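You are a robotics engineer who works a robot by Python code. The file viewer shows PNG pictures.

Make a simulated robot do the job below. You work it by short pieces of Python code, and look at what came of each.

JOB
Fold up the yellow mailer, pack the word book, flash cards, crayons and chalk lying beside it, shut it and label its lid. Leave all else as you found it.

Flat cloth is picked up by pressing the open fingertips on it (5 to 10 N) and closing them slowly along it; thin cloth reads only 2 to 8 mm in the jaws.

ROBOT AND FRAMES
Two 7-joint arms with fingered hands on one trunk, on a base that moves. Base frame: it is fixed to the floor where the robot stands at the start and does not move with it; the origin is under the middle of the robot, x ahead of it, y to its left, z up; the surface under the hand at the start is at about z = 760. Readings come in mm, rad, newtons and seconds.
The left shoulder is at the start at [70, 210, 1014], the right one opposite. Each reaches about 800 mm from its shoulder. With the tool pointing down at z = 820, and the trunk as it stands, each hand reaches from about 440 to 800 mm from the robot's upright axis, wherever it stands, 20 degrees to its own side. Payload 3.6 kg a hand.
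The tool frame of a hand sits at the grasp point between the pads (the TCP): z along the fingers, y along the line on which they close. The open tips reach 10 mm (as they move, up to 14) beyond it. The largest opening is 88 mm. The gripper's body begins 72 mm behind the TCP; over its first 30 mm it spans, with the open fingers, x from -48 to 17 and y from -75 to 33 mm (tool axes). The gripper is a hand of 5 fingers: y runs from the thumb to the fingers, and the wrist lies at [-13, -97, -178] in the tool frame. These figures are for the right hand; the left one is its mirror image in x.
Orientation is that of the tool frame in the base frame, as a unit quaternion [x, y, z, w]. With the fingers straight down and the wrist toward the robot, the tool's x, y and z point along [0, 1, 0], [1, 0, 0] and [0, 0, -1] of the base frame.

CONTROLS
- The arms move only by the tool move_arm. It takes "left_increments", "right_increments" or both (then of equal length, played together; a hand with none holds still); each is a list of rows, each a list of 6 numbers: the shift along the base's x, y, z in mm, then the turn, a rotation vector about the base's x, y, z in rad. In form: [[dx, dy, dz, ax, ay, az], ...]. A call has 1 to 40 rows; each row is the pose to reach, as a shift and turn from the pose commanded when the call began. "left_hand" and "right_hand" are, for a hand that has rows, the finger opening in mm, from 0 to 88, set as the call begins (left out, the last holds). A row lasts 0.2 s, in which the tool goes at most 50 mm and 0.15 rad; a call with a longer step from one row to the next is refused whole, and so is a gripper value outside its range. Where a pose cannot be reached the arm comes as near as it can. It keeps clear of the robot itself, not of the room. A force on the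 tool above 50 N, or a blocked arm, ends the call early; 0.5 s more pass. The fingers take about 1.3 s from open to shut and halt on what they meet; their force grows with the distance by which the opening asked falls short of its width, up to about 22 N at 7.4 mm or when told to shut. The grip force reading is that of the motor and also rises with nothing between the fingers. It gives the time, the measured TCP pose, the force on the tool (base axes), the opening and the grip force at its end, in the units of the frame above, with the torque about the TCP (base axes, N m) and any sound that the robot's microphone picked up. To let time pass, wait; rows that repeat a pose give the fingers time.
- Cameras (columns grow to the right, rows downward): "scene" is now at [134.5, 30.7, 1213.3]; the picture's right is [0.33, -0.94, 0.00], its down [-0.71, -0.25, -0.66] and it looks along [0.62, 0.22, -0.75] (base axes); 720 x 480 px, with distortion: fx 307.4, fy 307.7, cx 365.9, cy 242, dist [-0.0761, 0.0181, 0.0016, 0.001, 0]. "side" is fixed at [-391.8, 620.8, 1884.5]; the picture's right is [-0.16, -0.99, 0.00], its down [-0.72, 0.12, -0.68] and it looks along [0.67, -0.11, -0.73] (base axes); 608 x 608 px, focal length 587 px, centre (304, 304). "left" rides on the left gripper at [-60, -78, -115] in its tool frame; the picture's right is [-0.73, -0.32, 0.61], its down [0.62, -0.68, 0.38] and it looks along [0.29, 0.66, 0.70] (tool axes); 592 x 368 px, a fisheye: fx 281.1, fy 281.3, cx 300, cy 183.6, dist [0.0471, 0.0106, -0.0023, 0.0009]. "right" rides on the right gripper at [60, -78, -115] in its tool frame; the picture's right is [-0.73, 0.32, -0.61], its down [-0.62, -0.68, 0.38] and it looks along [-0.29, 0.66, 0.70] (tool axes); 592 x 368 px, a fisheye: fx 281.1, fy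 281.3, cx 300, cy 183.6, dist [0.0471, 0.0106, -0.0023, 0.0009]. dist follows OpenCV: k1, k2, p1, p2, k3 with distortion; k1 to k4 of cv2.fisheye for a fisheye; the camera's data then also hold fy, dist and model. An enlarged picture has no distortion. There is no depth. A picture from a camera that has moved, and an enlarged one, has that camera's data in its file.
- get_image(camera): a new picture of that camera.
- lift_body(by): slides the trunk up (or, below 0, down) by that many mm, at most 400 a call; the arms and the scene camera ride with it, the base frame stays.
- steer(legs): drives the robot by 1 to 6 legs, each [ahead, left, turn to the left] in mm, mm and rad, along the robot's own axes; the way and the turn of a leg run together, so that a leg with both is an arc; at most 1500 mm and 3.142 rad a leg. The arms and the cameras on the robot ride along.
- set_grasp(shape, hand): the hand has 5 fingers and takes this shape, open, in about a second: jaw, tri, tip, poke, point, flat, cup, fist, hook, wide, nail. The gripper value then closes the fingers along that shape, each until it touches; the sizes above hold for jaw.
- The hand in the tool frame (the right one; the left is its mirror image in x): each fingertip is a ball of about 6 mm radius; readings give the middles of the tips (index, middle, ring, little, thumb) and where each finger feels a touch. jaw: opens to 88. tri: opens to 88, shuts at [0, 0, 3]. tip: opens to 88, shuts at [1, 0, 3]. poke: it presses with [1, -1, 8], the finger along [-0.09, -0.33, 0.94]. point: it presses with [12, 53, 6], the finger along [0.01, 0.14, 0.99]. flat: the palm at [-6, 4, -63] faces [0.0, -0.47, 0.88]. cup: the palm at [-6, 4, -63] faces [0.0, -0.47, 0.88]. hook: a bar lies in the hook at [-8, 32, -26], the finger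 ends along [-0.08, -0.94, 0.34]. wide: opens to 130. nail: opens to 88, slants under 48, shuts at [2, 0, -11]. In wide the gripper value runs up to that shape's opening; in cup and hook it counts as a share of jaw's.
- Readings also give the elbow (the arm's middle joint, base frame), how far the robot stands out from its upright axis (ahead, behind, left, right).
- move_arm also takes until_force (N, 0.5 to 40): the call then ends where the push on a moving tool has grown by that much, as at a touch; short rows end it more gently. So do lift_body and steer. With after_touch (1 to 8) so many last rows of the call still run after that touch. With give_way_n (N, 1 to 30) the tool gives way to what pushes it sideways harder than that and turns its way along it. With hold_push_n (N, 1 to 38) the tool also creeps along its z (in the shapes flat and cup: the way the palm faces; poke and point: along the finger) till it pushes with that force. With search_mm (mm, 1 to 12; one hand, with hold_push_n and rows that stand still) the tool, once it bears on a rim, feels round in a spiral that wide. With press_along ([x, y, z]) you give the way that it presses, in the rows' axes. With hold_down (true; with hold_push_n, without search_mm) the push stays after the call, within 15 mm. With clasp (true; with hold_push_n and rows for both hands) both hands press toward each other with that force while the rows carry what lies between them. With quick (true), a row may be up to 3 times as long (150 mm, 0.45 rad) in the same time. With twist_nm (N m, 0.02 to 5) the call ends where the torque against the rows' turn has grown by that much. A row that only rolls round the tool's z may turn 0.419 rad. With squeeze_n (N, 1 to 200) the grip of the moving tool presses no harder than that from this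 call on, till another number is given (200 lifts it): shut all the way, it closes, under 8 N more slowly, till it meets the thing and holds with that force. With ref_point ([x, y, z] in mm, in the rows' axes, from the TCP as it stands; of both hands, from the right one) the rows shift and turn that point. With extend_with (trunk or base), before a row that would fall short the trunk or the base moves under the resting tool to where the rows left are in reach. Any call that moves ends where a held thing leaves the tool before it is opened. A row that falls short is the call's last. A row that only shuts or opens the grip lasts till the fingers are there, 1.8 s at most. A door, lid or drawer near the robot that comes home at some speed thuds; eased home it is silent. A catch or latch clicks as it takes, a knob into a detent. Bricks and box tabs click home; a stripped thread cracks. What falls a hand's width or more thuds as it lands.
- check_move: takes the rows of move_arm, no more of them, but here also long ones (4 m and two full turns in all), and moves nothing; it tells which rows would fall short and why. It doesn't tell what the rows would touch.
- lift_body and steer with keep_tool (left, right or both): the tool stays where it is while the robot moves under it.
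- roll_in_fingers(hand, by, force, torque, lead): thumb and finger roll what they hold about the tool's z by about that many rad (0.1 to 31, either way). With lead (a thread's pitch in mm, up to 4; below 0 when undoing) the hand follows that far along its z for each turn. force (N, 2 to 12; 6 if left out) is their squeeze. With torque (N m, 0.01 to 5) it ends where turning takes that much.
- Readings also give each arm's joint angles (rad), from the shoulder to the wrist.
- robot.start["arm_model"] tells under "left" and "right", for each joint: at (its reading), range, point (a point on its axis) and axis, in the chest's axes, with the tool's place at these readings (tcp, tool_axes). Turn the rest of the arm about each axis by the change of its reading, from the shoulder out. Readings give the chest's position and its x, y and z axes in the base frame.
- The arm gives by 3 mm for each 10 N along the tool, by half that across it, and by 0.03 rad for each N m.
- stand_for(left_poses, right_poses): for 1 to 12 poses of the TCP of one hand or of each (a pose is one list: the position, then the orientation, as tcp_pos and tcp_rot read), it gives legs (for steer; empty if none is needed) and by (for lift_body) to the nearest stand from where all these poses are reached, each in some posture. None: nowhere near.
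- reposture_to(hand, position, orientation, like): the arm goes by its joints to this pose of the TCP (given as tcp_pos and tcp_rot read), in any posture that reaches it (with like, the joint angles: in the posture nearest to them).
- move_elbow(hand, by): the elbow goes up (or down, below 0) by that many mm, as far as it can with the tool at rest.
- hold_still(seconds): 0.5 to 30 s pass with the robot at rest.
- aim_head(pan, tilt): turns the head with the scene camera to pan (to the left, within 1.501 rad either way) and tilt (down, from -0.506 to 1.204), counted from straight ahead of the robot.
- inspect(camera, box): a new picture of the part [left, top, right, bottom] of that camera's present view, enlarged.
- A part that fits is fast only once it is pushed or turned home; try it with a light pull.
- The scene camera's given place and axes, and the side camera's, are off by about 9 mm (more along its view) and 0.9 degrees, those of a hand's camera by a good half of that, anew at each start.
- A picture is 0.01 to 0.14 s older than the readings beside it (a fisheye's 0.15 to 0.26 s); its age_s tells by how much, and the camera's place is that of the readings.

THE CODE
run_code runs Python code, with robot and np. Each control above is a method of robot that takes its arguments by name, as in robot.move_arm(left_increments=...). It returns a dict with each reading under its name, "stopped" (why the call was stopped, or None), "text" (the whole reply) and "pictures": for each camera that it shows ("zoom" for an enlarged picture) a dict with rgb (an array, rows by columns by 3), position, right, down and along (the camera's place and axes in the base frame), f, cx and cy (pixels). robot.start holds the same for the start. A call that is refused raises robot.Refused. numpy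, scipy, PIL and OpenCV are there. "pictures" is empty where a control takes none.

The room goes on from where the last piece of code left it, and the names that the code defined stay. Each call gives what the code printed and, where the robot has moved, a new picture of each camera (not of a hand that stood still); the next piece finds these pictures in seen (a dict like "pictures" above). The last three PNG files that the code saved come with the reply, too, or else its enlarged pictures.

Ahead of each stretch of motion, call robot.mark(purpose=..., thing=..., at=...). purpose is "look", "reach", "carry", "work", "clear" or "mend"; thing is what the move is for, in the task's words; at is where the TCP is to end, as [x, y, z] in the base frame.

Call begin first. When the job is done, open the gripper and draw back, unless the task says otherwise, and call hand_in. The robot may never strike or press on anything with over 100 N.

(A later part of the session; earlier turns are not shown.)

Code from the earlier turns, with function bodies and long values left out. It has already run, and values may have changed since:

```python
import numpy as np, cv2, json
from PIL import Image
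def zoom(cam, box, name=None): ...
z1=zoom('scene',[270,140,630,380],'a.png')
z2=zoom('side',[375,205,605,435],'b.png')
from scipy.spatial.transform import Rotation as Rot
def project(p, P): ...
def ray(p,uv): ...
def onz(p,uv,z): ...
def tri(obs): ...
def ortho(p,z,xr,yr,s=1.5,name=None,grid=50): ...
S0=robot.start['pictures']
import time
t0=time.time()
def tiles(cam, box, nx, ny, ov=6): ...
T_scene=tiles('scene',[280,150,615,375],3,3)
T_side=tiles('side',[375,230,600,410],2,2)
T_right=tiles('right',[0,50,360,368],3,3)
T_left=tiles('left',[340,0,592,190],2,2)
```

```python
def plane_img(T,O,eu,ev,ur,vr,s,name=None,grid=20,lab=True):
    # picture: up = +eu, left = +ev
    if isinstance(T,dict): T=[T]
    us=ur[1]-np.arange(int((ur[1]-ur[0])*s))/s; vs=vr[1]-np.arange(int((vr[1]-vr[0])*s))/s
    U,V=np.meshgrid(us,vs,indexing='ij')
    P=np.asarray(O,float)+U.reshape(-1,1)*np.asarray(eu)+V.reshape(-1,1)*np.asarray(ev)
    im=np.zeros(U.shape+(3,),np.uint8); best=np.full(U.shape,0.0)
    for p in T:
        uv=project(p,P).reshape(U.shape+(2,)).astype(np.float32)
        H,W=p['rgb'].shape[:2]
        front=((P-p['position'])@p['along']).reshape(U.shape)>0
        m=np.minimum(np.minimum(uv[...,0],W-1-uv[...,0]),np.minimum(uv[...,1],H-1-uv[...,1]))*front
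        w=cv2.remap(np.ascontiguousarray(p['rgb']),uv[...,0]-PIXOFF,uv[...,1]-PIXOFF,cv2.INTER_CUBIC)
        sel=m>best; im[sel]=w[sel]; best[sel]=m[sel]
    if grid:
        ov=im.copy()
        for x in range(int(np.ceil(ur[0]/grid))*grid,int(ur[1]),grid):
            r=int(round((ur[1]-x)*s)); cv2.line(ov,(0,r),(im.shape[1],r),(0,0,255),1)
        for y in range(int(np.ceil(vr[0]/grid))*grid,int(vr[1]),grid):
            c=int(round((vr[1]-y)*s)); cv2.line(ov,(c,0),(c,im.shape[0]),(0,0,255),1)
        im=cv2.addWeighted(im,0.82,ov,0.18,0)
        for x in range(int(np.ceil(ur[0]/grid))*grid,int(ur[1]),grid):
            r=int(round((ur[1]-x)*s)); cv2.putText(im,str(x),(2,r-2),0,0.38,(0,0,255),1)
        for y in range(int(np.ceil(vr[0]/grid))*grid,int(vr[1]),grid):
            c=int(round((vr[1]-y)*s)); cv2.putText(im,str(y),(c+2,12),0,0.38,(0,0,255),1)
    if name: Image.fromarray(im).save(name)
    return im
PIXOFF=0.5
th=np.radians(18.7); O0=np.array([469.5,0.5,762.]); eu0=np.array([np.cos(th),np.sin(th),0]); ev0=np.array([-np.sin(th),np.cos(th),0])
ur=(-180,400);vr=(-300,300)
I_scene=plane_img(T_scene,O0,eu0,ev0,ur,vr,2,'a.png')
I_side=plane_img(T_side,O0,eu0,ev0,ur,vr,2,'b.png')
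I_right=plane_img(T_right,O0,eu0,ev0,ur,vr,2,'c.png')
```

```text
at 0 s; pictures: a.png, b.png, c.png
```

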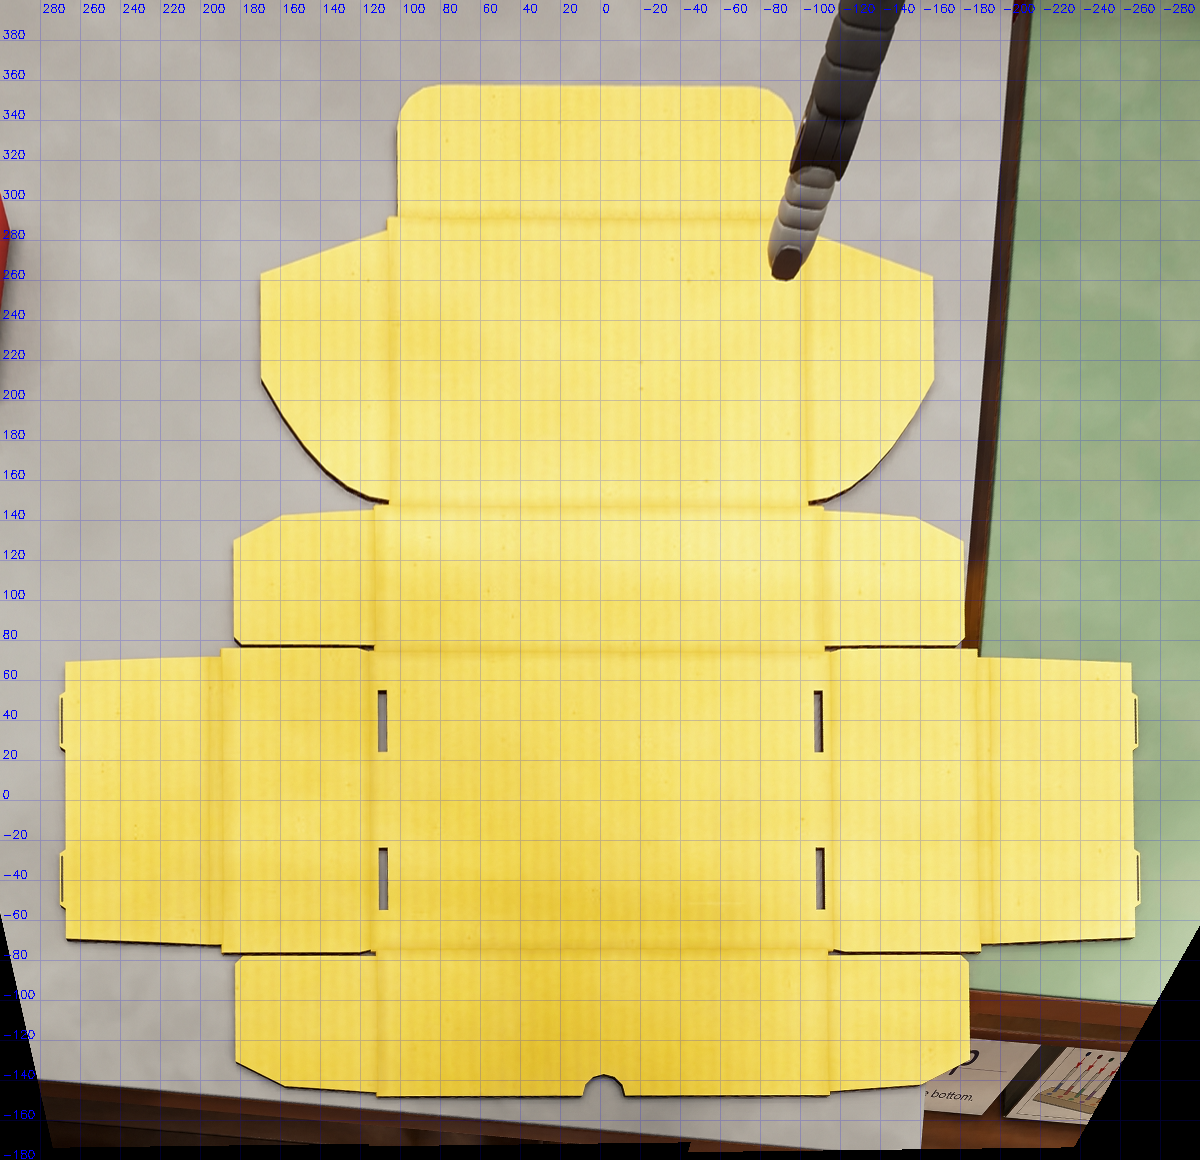

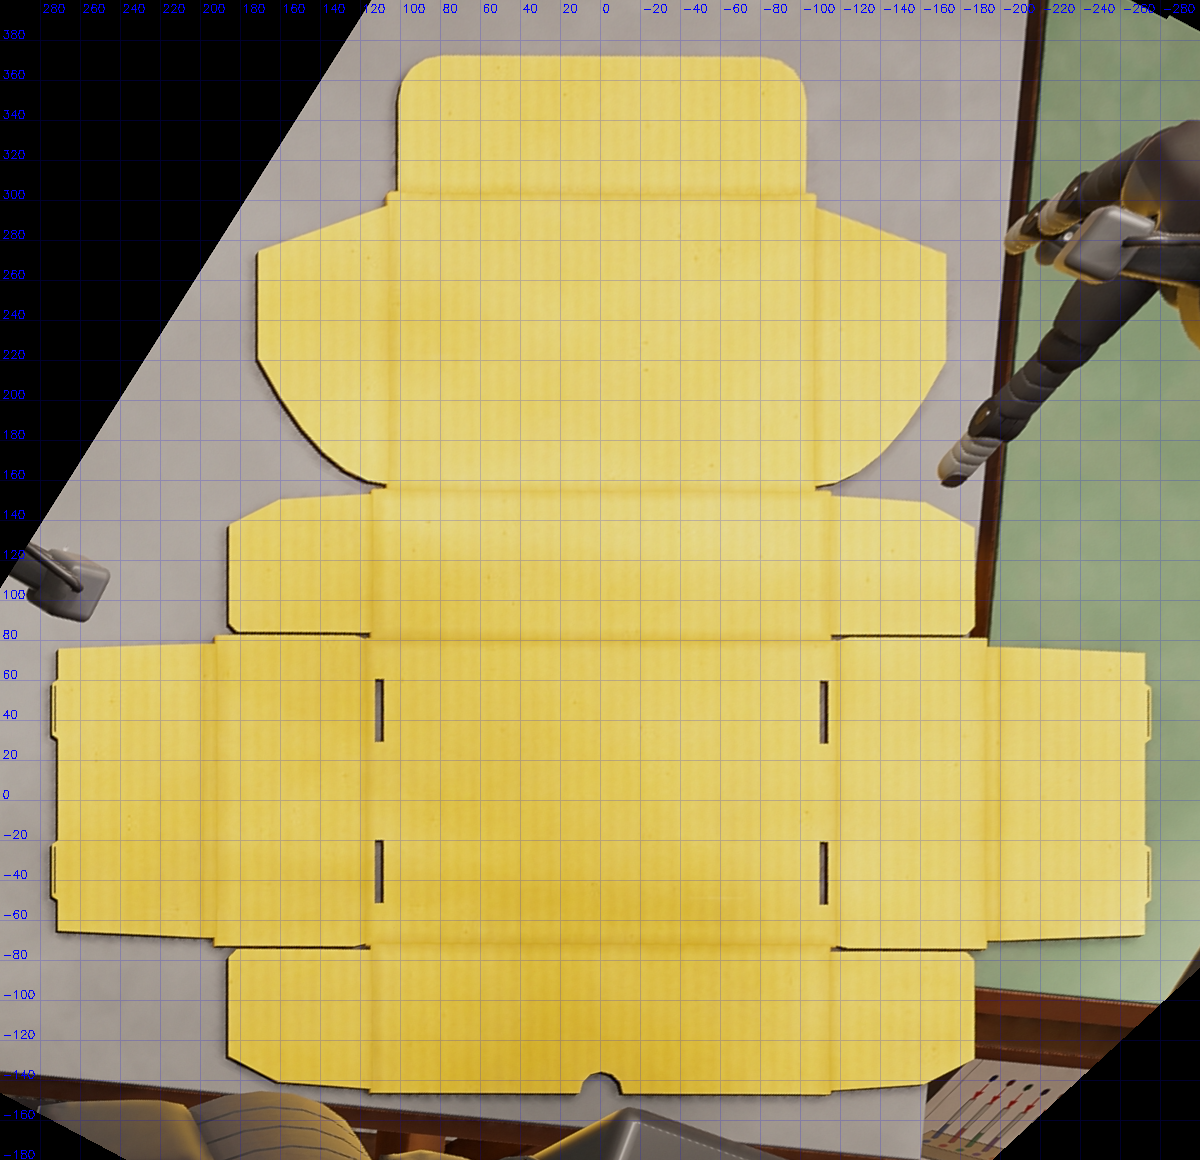

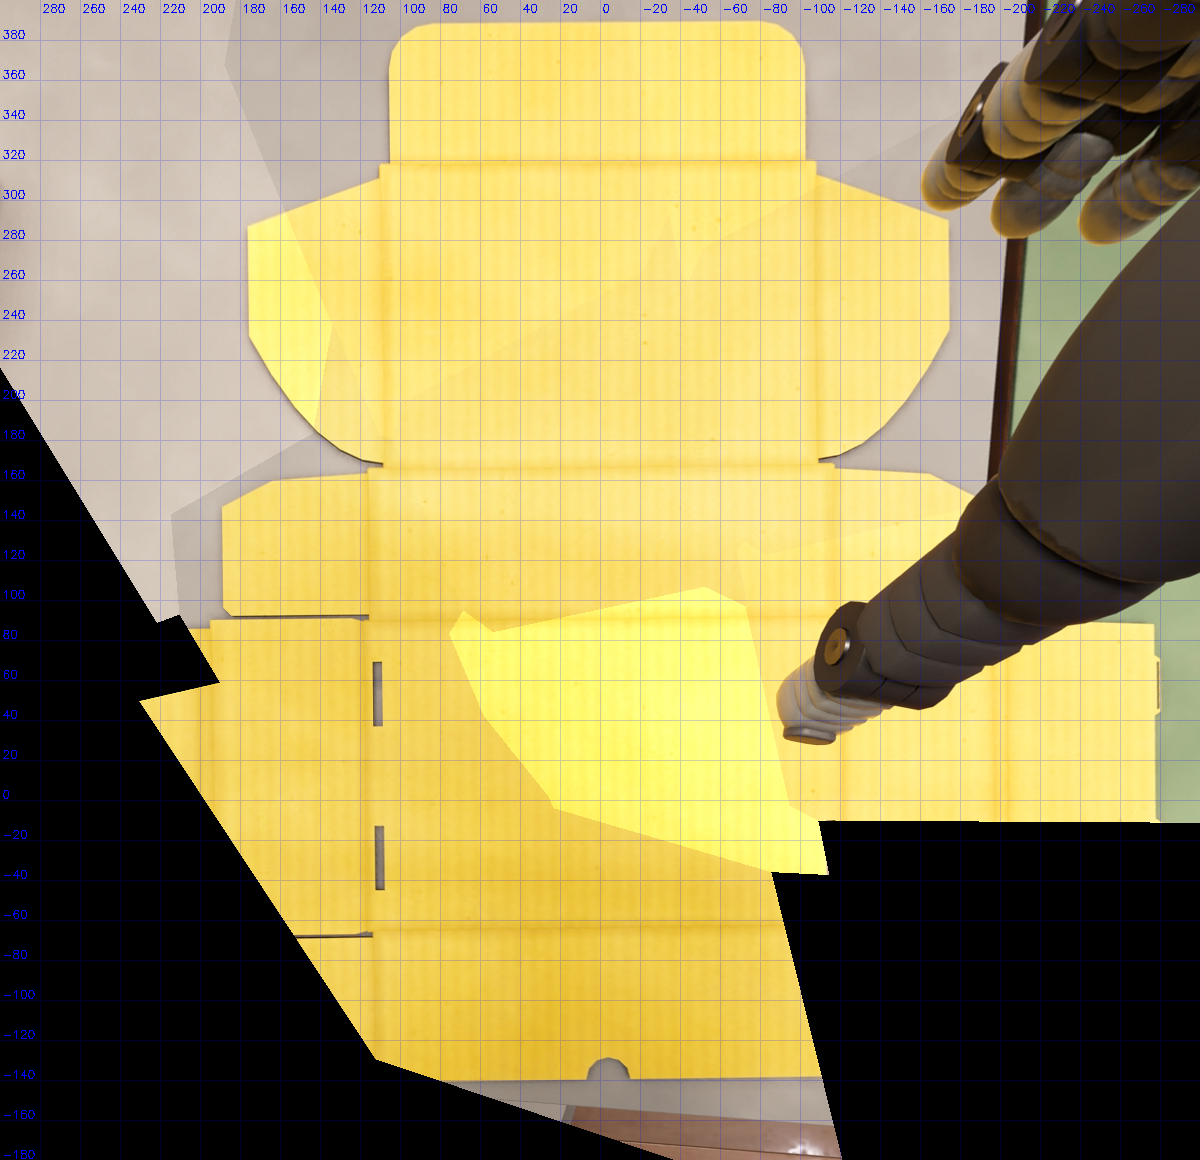

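```python
I_left=plane_img(T_left,O0,eu0,ev0,ur,vr,2,'a.png')
def tips_base(rd,h):
    R=Rot.from_quat(rd[h+'_tcp_rot']); return np.array(rd[h+'_tcp_pos'])+R.apply(np.array(rd[h+'_fingertips']))
def draw(p,P,col=(255,0,0),im=None,rad=None):
    im=p['rgb'].copy() if im is None else im
    P=np.atleast_2d(P)
    for X,uv in zip(P,project(p,P)):
        r=3 if rad is None else rad*p['f']/((X-p['position'])@p['along'])
        cv2.circle(im,(int(uv[0]*16),int(uv[1]*16)),int(r*16),col,1,cv2.LINE_AA,4)
    return im
tR=tips_base(robot.start,'right'); tL=tips_base(robot.start,'left')
print(tR,tL)
zs=[zoom('scene',[430,120,550,200]),zoom('scene',[120,165,240,245]),zoom('side',[460,200,560,300])]
ims=[draw(z,np.vstack([tR,tL]),rad=6) for z in zs]
Image.fromarray(np.hstack([ims[0],ims[1]])).save('b.png')
zs.append(zoom('right',[220,130,400,350])); zs.append(zoom('left',[220,150,400,368]))
ims+= [draw(zs[3],tR,rad=6),draw(zs[4],tL,rad=6)]
Image.fromarray(np.hstack([ims[2][:592],ims[3],ims[4]])).save('c.png')
```

```text
[[604.8         21.49347364 962.08586496]
 [605.6          7.68985136 960.82490827]
 [606.4         -6.90160368 963.86619746]
 [603.5        -19.55459398 980.50205742]
 [506.3         16.29604041 963.00057137]] [[422.69414544 424.4        895.16082865]
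 [423.49216205 438.8        894.45856837]
 [423.19980114 453.         897.15940622]
 [421.94676523 465.2        913.76301731]
 [323.09907012 429.9        897.04257557]]
at 0 s; pictures: a.png, b.png, c.png
```

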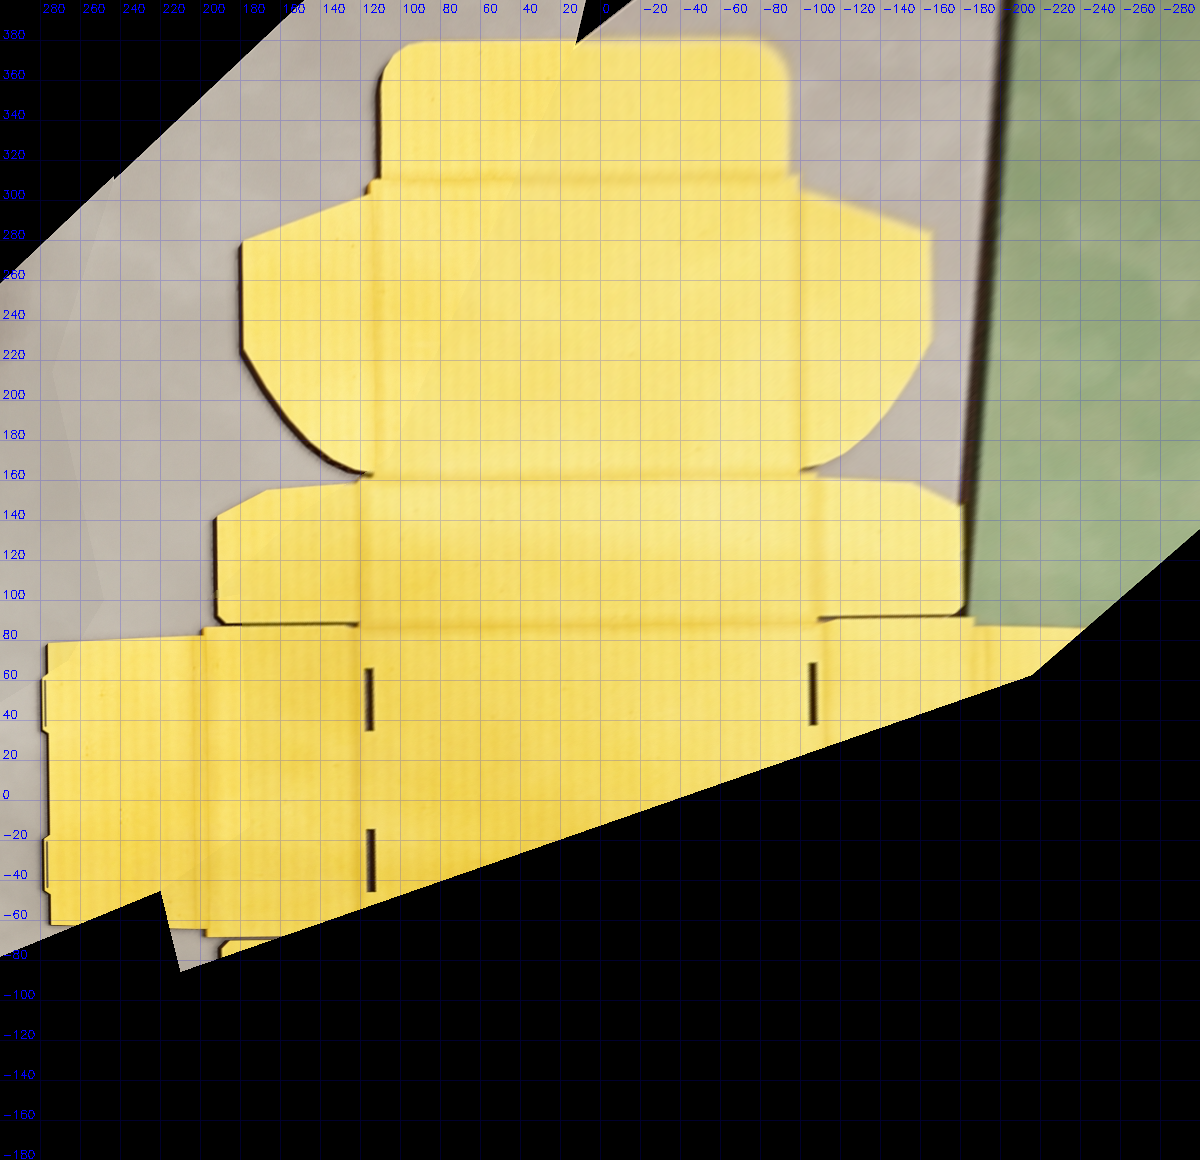

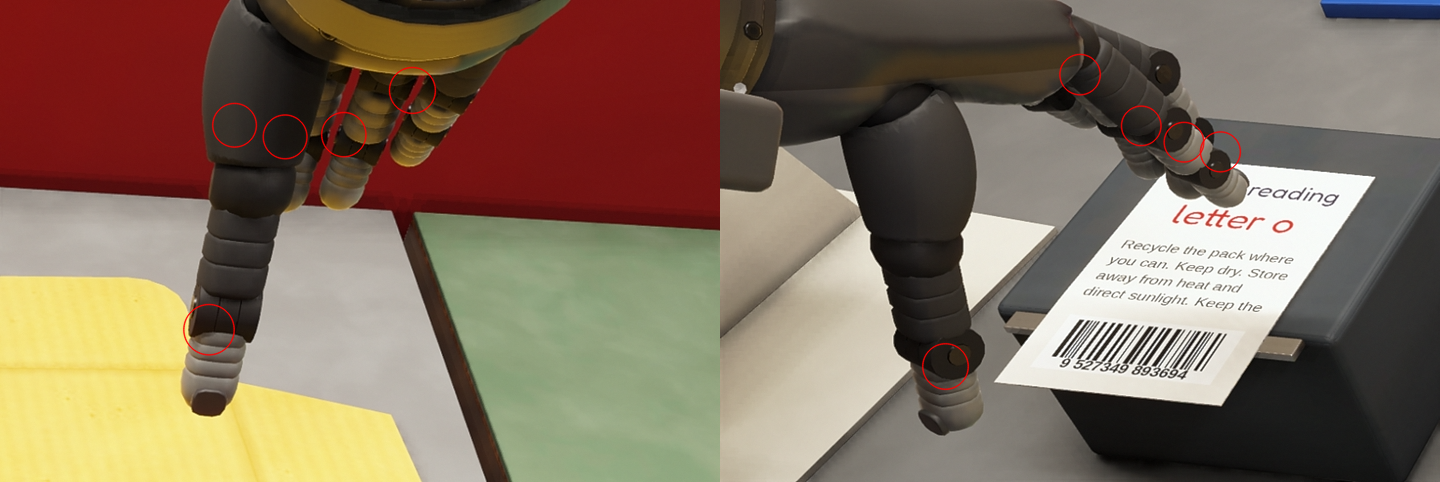

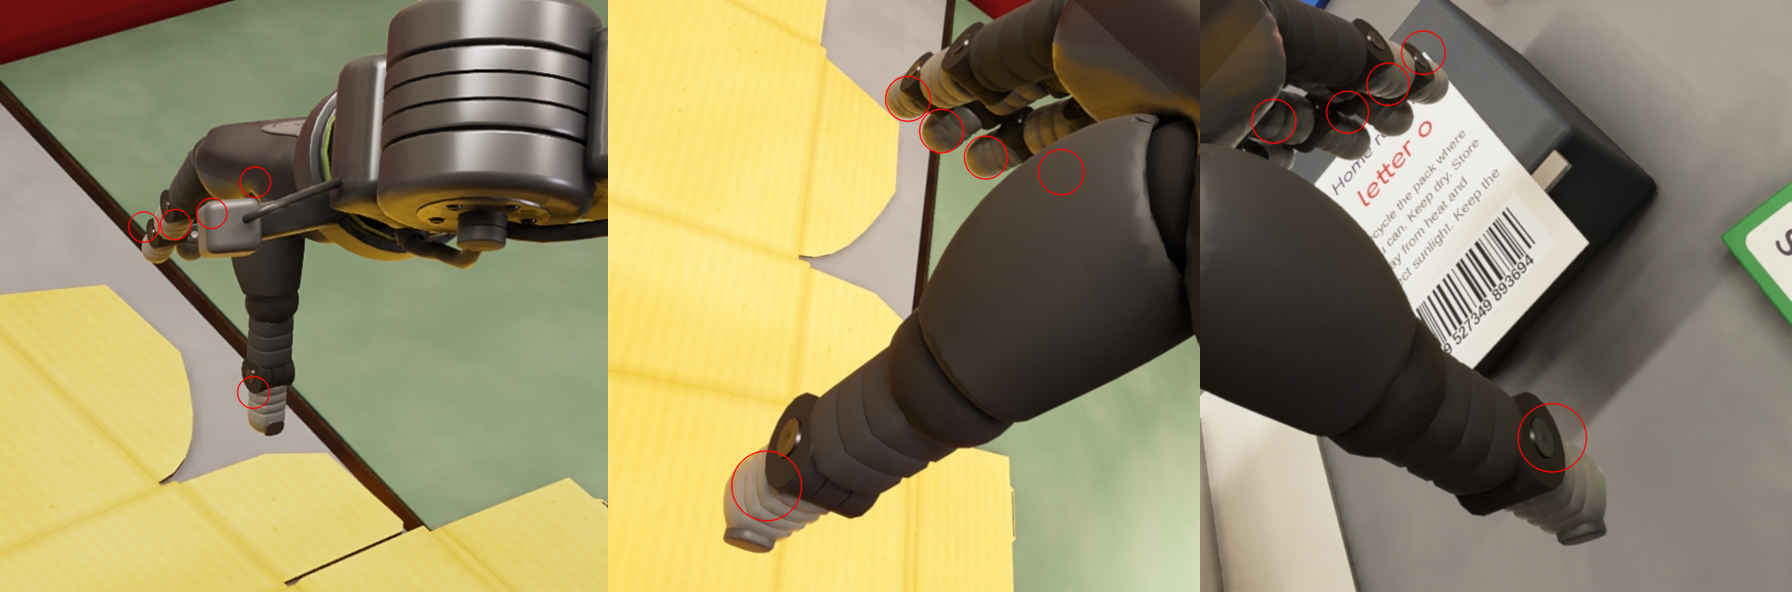

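```python
from scipy.optimize import least_squares
def pl(px,s=2,ur=(-180,400),vr=(-300,300)):
    return O0+(ur[1]-px[1]/s)*eu0+(vr[1]-px[0]/s)*ev0
cor={
'A':{'scene':(261,274),'side':(259,253),'right':(248,226),'left':(242,241)},
'B':{'scene':(933,276),'side':(946,254),'right':(948,220),'left':(932,233)},
'C':{'scene':(261,378),'side':(259,359),'right':(249,336),'left':(244,348)},
'D':{'scene':(934,380),'side':(946,362),'right':(949,330),'left':(932,341)},
'E':{'scene':(234,540),'side':(229,526),'right':(222,507),'left':(217,516)},
'F':{'scene':(66,662),'side':(59,650),'left':(48,644)},
'G':{'scene':(67,938),'side':(58,931),'left':(51,924)},
'H':{'scene':(1131,663),'side':(1144,654),'right':(1154,625)},
'I':{'scene':(1135,936),'side':(1144,934)},
'LB':{'scene':(382.5,721),'side':(379.5,710),'right':(377.5,694),'left':(369.5,699.5)},
'LF':{'scene':(383,878.5),'side':(379,871),'right':(379.5,858),'left':(371,860.5)},
'RB':{'scene':(818.5,721),'side':(824,712),'left':(813,694)},
'RF':{'scene':(820.5,878.5),'side':(824,873)},
'FL':{'scene':(377,1095),'side':(370,1092)},
'FR':{'scene':(830,1094),'side':(831,1094)},
'LL':{'scene':(388,217),'side':(388,192),'right':(380,164),'left':(371,180)},
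'LR':{'side':(815,194),'right':(816,161),'left':(799,175)},
'N':{'scene':(603.5,1074),'side':(601,1072),'right':(608,1057)},
}
cams=['scene','side','right','left']
obs=[]  # (cam, name, dir)
for n,d in cor.items():
    for c,px in d.items():
        v=pl(px)-S0[c]['position']; obs.append((c,n,v/np.linalg.norm(v),0.5))
known={'Rt':tR[4],'Ri':tR[0],'Rm':tR[1],'Rr':tR[2],'Rl':tR[3],'Lt':tL[4],'Li':tL[0],'Lm':tL[1]}
for c,z,n,px in [('scene',0,'Rt',(209,388)),('scene',0,'Rr',(342,187)),('scene',0,'Rl',(412,144)),('scene',1,'Lt',(229,408)),('scene',1,'Li',(508,187)),
  ('side',2,'Rt',(266,417)),('side',2,'Ri',(156,247)),('right',3,'Rt',(150,512)),('right',3,'Ri',(300,101)),('right',3,'Rm',(333,132)),('right',3,'Rr',(379,158)),
  ('left',4,'Lt',(373,508)),('left',4,'Li',(228,86)),('left',4,'Lm',(194,116))]:
    obs.append((c,n,ray(zs[z],px)[0],1.2))
names=list(cor)
def unpack(x):
    C={c:(x[6*i:6*i+3],x[6*i+3:6*i+6]) for i,c in enumerate(cams)}
    z=x[24]; P={n:np.array([x[25+2*i],x[26+2*i],z]) for i,n in enumerate(names)}
    return C,P
def res(x):
    C,P=unpack(x); r=[]
    for c,n,d,sg in obs:
        X=known.get(n) if n in known else P[n]
        pos=S0[c]['position']+C[c][0]; dd=Rot.from_rotvec(C[c][1]).apply(d)
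        r+=list(np.cross(X-pos,dd)/sg)
    for c in cams:
        k=1 if c in('scene','side') else 0.55
        r+=list(C[c][0]/(6*k))+list(C[c][1]/(0.01*k))
    r.append((x[24]-762)/5)
    return np.array(r)
x0=np.r_[np.zeros(24),762,np.concatenate([pl(list(cor[n].values())[0])[:2] for n in names])]
sol=least_squares(res,x0); C,P=unpack(sol.x)
for c in cams: print(c,C[c][0].round(1),np.degrees(C[c][1]).round(2))
print('z',sol.x[24], 'cost',sol.cost,len(sol.fun))
cov=np.linalg.inv(sol.jac.T@sol.jac); print(np.sqrt(np.diag(cov))[24:29])
for (c,n,d,sg),r in zip(obs,sol.fun[:3*len(obs)].reshape(-1,3)):
    if np.linalg.norm(r)*sg>0.8: print(c,n,(np.linalg.norm(r)*sg).round(1))
O=(P['LB']+P['LF']+P['RB']+P['RF'])/4
ev=(P['F']+P['G']-P['H']-P['I']); ev/=np.linalg.norm(ev); eu=np.array([ev[1],-ev[0],0])
print(O,eu,np.degrees(np.arctan2(eu[1],eu[0])))
for n in names: print(n,round((P[n]-O)@eu,1),round((P[n]-O)@ev,1))
```

```text
scene [3.4 4.  6.6] [-0.16 -0.64  0.04]
side [ 0.4 -3.6  4.2] [ 0.01 -0.13  0.48]
right [ 3.9 -0.  -2.8] [-0.22  0.12 -0.34]
left [ 8.4 -2.6  2.2] [-0.02  0.04 -0.38]
z 763.0181289454265 cost 17.34055766453134 241
[1.2172608  1.39651063 0.61064023 1.75260581 1.08470314]
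scene Rt 0.8
scene Li 1.2
side Ri 1.6
right Rt 1.3
left Lt 1.7
[485.68983953   2.15133763 763.01812895] [0.9454413  0.32579249 0.        ] 19.013594559243415
A 271.1 172.7
B 271.1 -172.9
C 217.3 172.7
D 217.0 -172.8
E 133.4 187.2
F 70.4 272.7
G -70.6 272.7
H 70.3 -272.8
I -70.5 -272.8
LB 40.5 111.7
LF -40.4 111.8
RB 40.5 -111.6
RF -40.6 -111.8
FL -151.2 115.7
FR -151.4 -115.5
LL 301.3 107.6
LR 301.1 -107.3
N -140.7 -0.0
at 0 s; pictures: none, as the robot has not moved
```

```python
def camR(p): return np.stack([p['right'],p['down'],p['along']],1)
CAL={}
for c in cams:
    R0=camR(S0[c]); CAL[c]=(R0.T@C[c][0], R0.T@C[c][1])
def fix(p,c):
    if p.get('fixed'): return p
    q=dict(p); R0=camR(p); dR=Rot.from_rotvec(R0@CAL[c][1])
    q['position']=p['position']+R0@CAL[c][0]
    for k in('right','down','along'): q[k]=dR.apply(p[k])
    q['fixed']=True; q['cam']=c; q['raw']={k:p[k] for k in('position','right','down','along')}
    return q
def zoom(cam, box, name=None):
    r=robot.inspect(camera=cam, box=[int(b) for b in box])
    p=fix(r['pictures']['zoom'],cam)
    if name: Image.fromarray(p['rgb']).save(name)
    return p
T_scene=[fix(p,'scene') for p in T_scene]; T_side=[fix(p,'side') for p in T_side]; T_left=[fix(p,'left') for p in T_left]; T_right=[fix(p,'right') for p in T_right]
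OB=O.copy(); EU=eu.copy(); EV=ev.copy(); EZ=np.array([0,0,1.])
plane_img(T_scene,OB,EU,EV,(-160,160),(-10,290),4,'a.png',grid=10);
plane_img(T_side,OB,EU,EV,(60,380),(-10,290),4,'b.png',grid=10);
plane_img([fix(S0['scene'],'scene')],OB,EU,EV,(-330,480),(-400,1000),1,'c.png',grid=50);
```

```text
at 0 s; pictures: a.png, b.png, c.png
```

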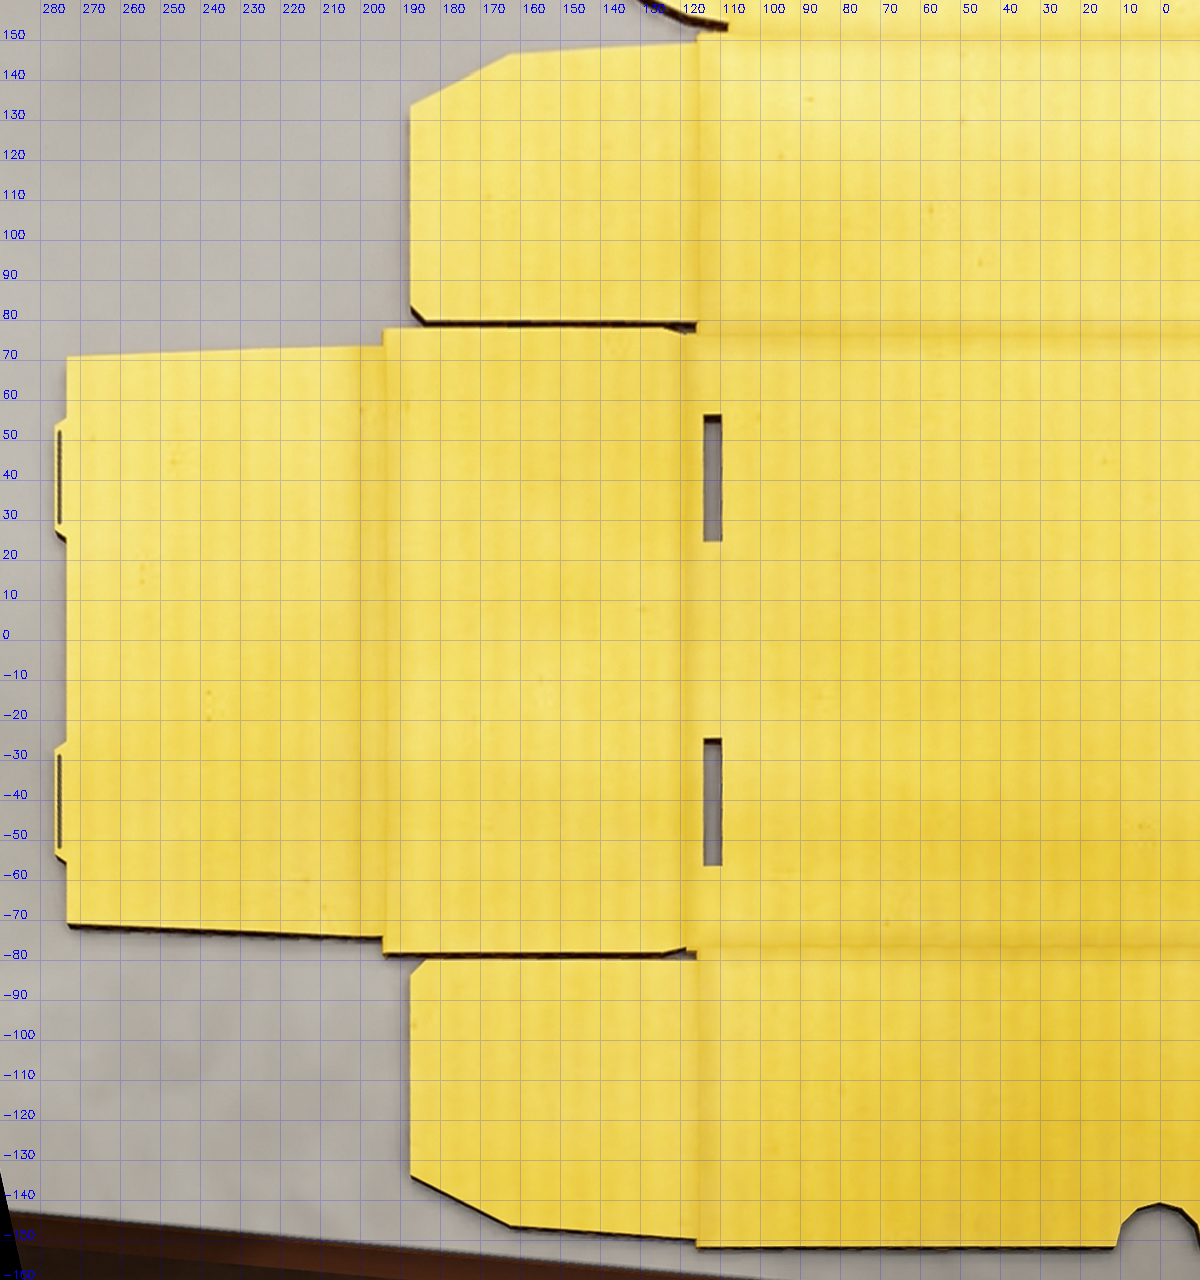

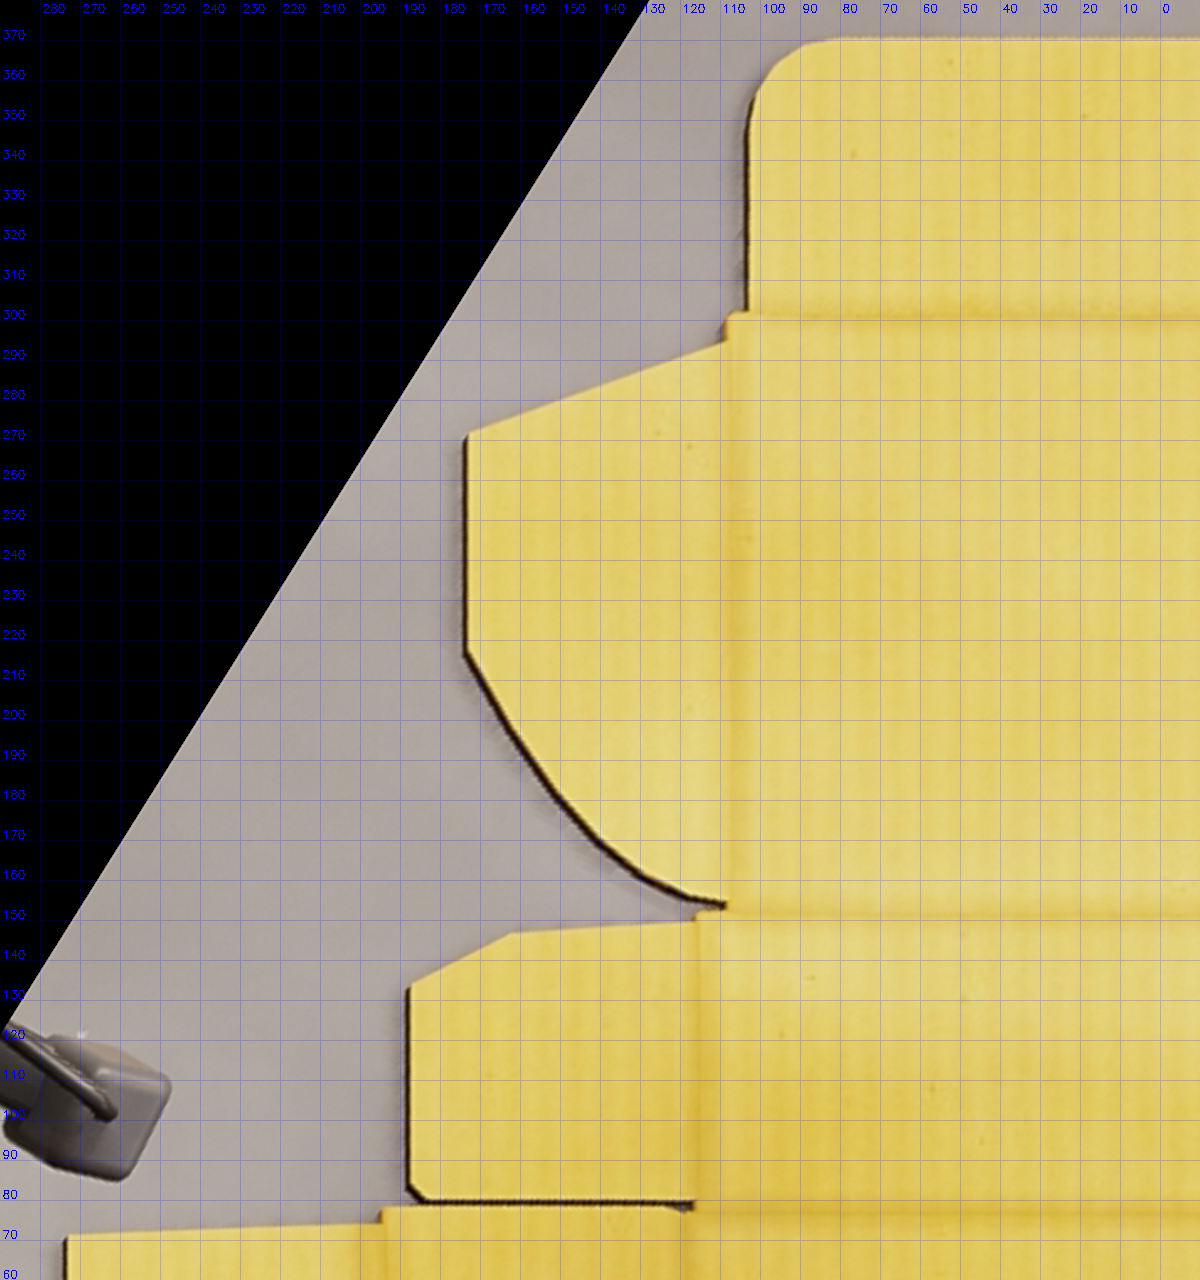

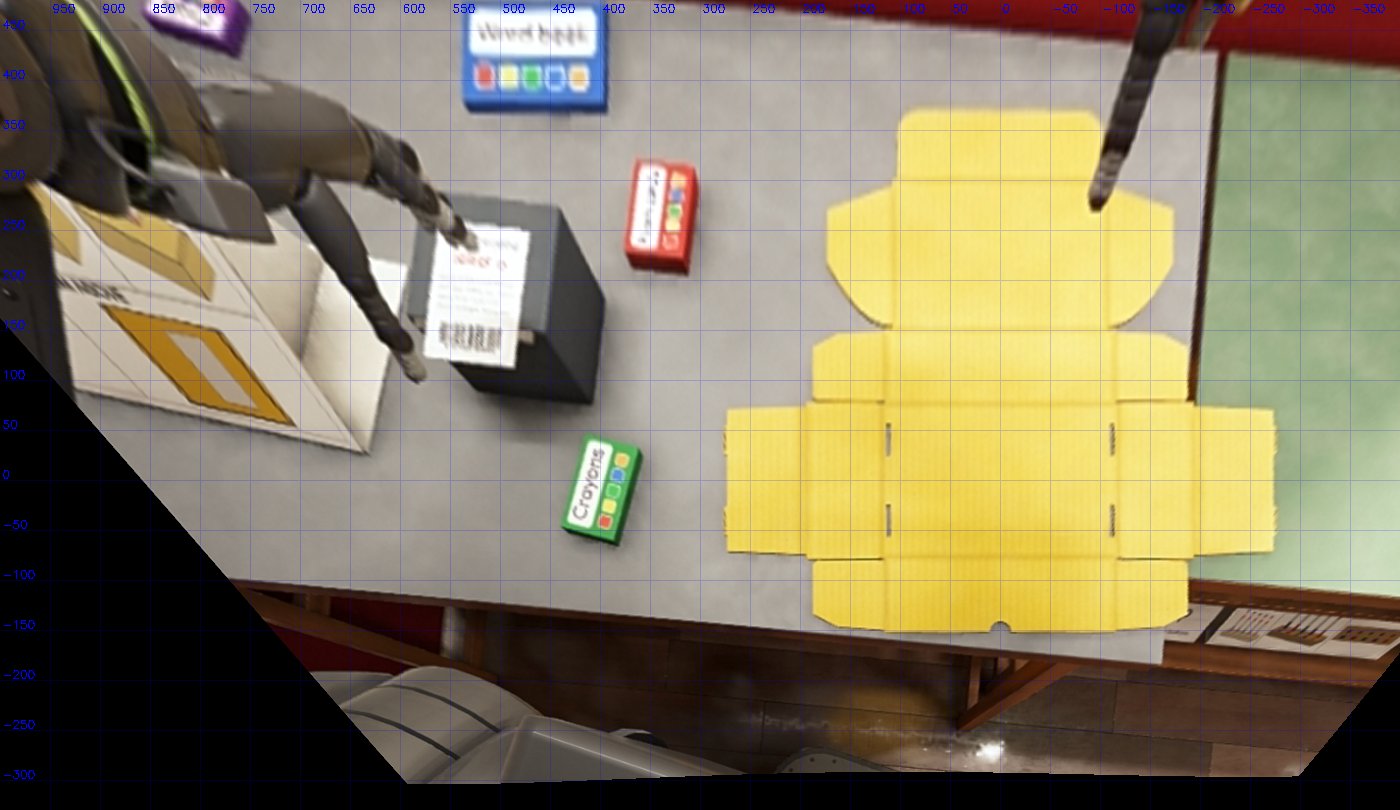

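```python
za=zoom('scene',[520,290,660,400]); zb=zoom('side',[540,310,608,390]); zc=zoom('scene',[450,130,570,260]); zd=zoom('side',[430,190,530,290])
Image.fromarray(np.hstack([np.pad(za['rgb'],((0,608-za['rgb'].shape[0]),(0,0),(0,0))),zb['rgb']])).save('a.png')
Image.fromarray(np.hstack([np.pad(zc['rgb'],((0,608-zc['rgb'].shape[0]),(0,0),(0,0))),zd['rgb']])).save('b.png')
ze=zoom('side',[330,360,608,608],'c.png')
```

```text
at 0 s; pictures: a.png, b.png, c.png
```

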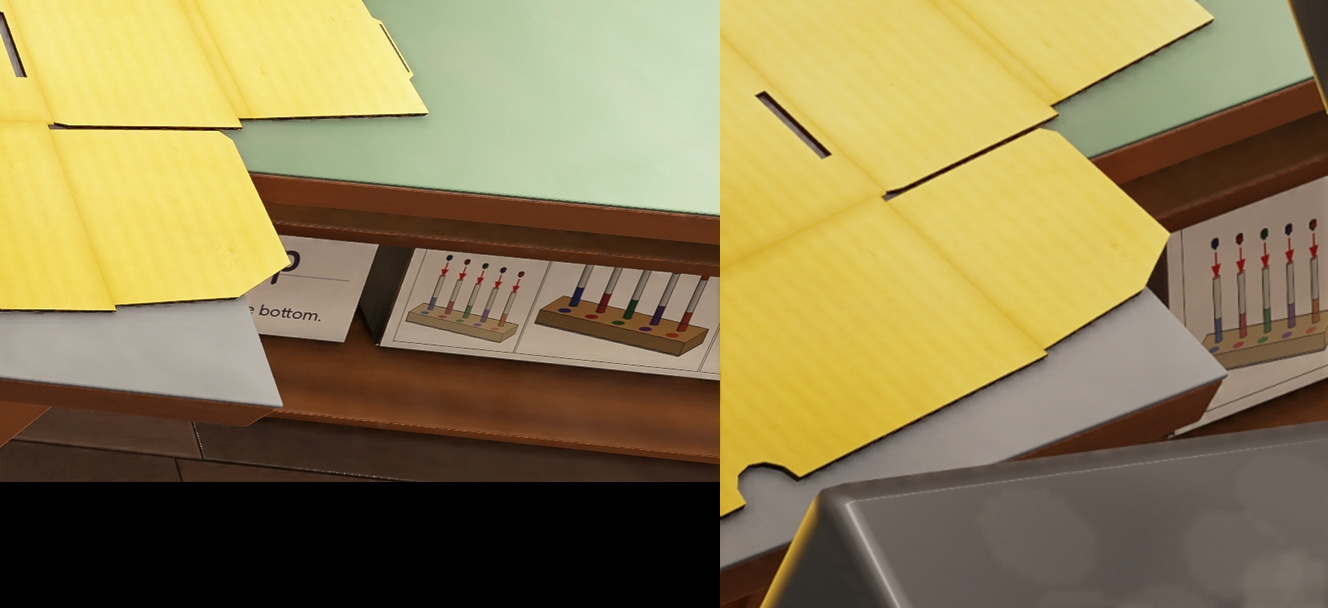

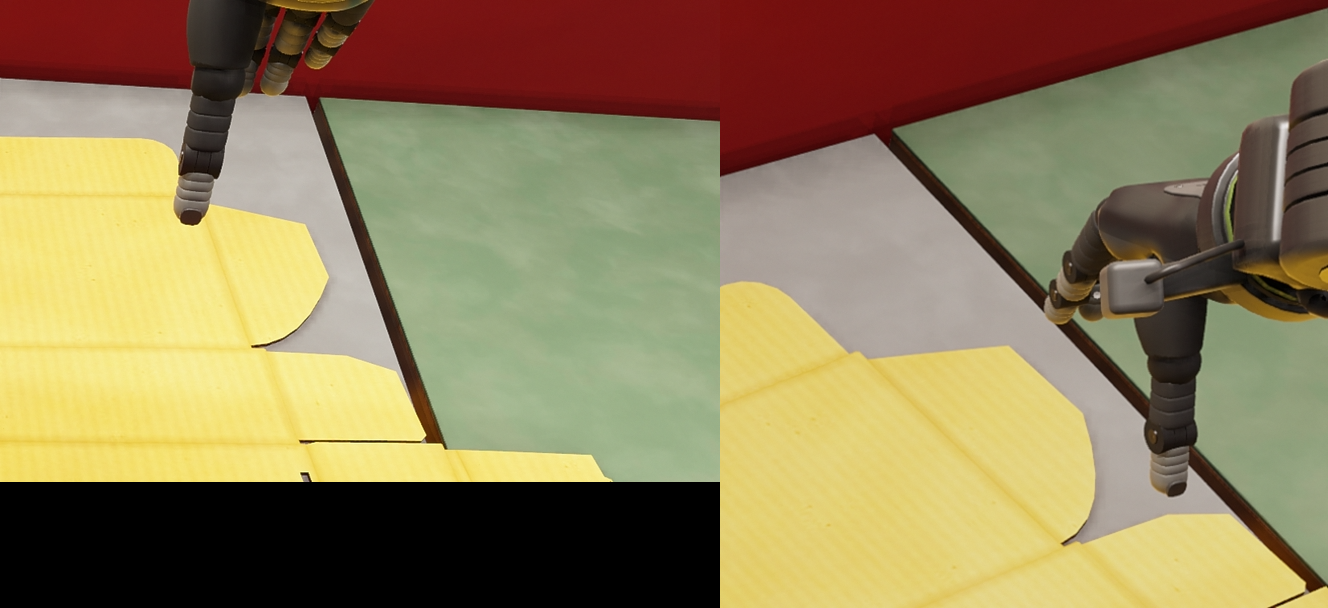

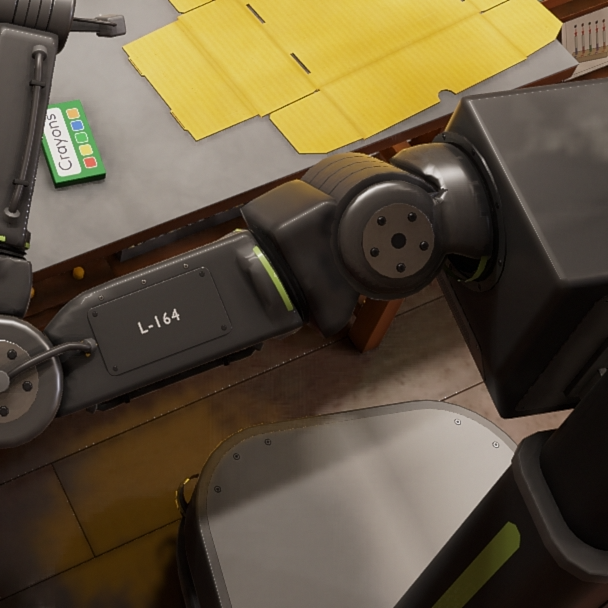

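```python
def B(u,v,w=0.): return OB+u*EU+v*EV+w*EZ
def toB(P): 
    d=np.asarray(P,float)-OB; return np.stack([d@EU,d@EV,d@EZ],-1)
np.set_printoptions(precision=1,suppress=True,linewidth=160)
for n,o in [('grey FR',[(za,(283,406)),(zb,(1228-720,376))]),('grey BR',[(zc,(306,96)),(zd,(875-720,134))]),('green BL',[(zc,(320,98)),(zd,(894-720,129))]),('ear',[(za,(290,263)),(zb,(1171-720,233))])]:
    X,r=tri(o); print(n,X,toB(X),np.round(r,1))
print('green front',toB(onz(za,[(255,174),(715,214)],761.5)),toB(onz(zb,[(1092-720,157),(1310-720,79)],761.5)))
sc=fix(S0['scene'],'scene'); sd=fix(S0['side'],'side')
print('table FL',onz(sd,[(22,576),(3,338)],761.5))
ze2=zoom('scene',[100,120,220,200],'a.png'); ze3=zoom('scene',[205,125,325,215],'b.png'); ze4=zoom('scene',[150,170,300,320],'c.png')
AM=robot.start['arm_model']
def fk(h,q,allp=False):
    m=AM[h]; R=np.eye(3); t=np.zeros(3); pts=[]; axs=[]; Rs=[]
    for i in range(7):
        a=np.array(m['axis'][i],float); a/=np.linalg.norm(a); p=np.array(m['point'][i])
        pts.append(R@p+t); axs.append(R@a)
        Ri=Rot.from_rotvec(a*(q[i]-m['at'][i])).as_matrix()
        t=t+R@(p-Ri@p); R=R@Ri; Rs.append((R.copy(),t.copy()))
    Rt=R@np.array(m['tool_axes']).T
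    if allp: return R@np.array(m['tcp'])+t,Rt,np.array(pts),np.array(axs)
    return R@np.array(m['tcp'])+t,Rt
for h in('left','right'):
    p,R,pts,axs=fk(h,robot.start[h+'_joint angles'],True)
    Cx=np.array(robot.start['chest axes']).T; cp=np.array(robot.start['chest position'])
    print(h,cp+Cx@p,robot.start[h+'_tcp_pos']); print((pts-p)@R, np.round(axs@R,2).tolist())
print(robot.start['text'][-300:])
```

```text
grey FR [ 368.6 -214.3  754.7] [-181.2 -166.5   -8.3] [0. 0.]
grey BR [967.2 -64.5 760.2] [ 433.5 -219.9   -2.8] [0.1 0.1]
green BL [969.8 -75.3 759.6] [ 432.4 -231.    -3.4] [0.3 0.3]
ear [ 418.9 -216.5  765.8] [-134.4 -184.9    2.7] [0.1 0.1]
green front [[ -97.3 -190.8   -1.5]
 [-111.8 -361.9   -1.5]] [[ -96.4 -190.5   -1.5]
 [-105.2 -281.3   -1.5]]
table FL [[  56.  1072.2  761.5]
 [ 652.7 1216.9  761.5]]
left [370.  428.  897.8] [373.5, 429.8, 897.3]
[[-285.6 -300.9 -115.7]
 [-217.6 -300.9 -115.8]
 [-131.5 -323.6  -92.9]
 [  79.  -351.5  -49.8]
 [  76.3 -263.2  -91.3]
 [  12.6  -97.  -177.9]
 [  12.6  -63.8 -134. ]] [[-1.0, -0.0, 0.0], [0.0, 0.71, 0.71], [-0.94, 0.25, -0.25], [-0.13, 0.42, 0.9], [0.32, -0.84, 0.44], [-0.95, -0.26, 0.2], [-0.0, -0.6, -0.8]]
right [553.4  14.  964.8] [556.0, 16.5, 964.4]
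[[-156.1 -484.   -50.6]
 [-224.  -484.1  -50.6]
 [-250.5 -402.7  -84.3]
 [-284.7 -203.9 -163.7]
 [-202.7 -152.  -175.5]
 [ -12.5  -97.  -177.8]
 [ -12.5  -63.8 -133.9]] [[-1.0, -0.0, 0.0], [0.0, 0.38, 0.92], [-0.29, 0.88, -0.37], [0.09, -0.36, -0.93], [0.96, 0.28, -0.01], [0.23, -0.78, 0.59], [0.0, 0.6, 0.8]]
bow: [347.9, -270.7, 1128.3]
trunk travel left (down, up): [-550.0, 390.0]
robot x, y, heading: [0.2, -1.6, -0.001]
stands out: [620.0, 267.0, 573.0, 330.0]
chest position: [1.6, 1.4, 1013.9]
chest axes: [[1.0, 0.0, -0.0021], [0.0, 1.0, -0.0015], [0.0021, 0.0015, 1.0]]
head pan, tilt: [0.339, 0.845]
at 0 s; pictures: a.png, b.png, c.png
```

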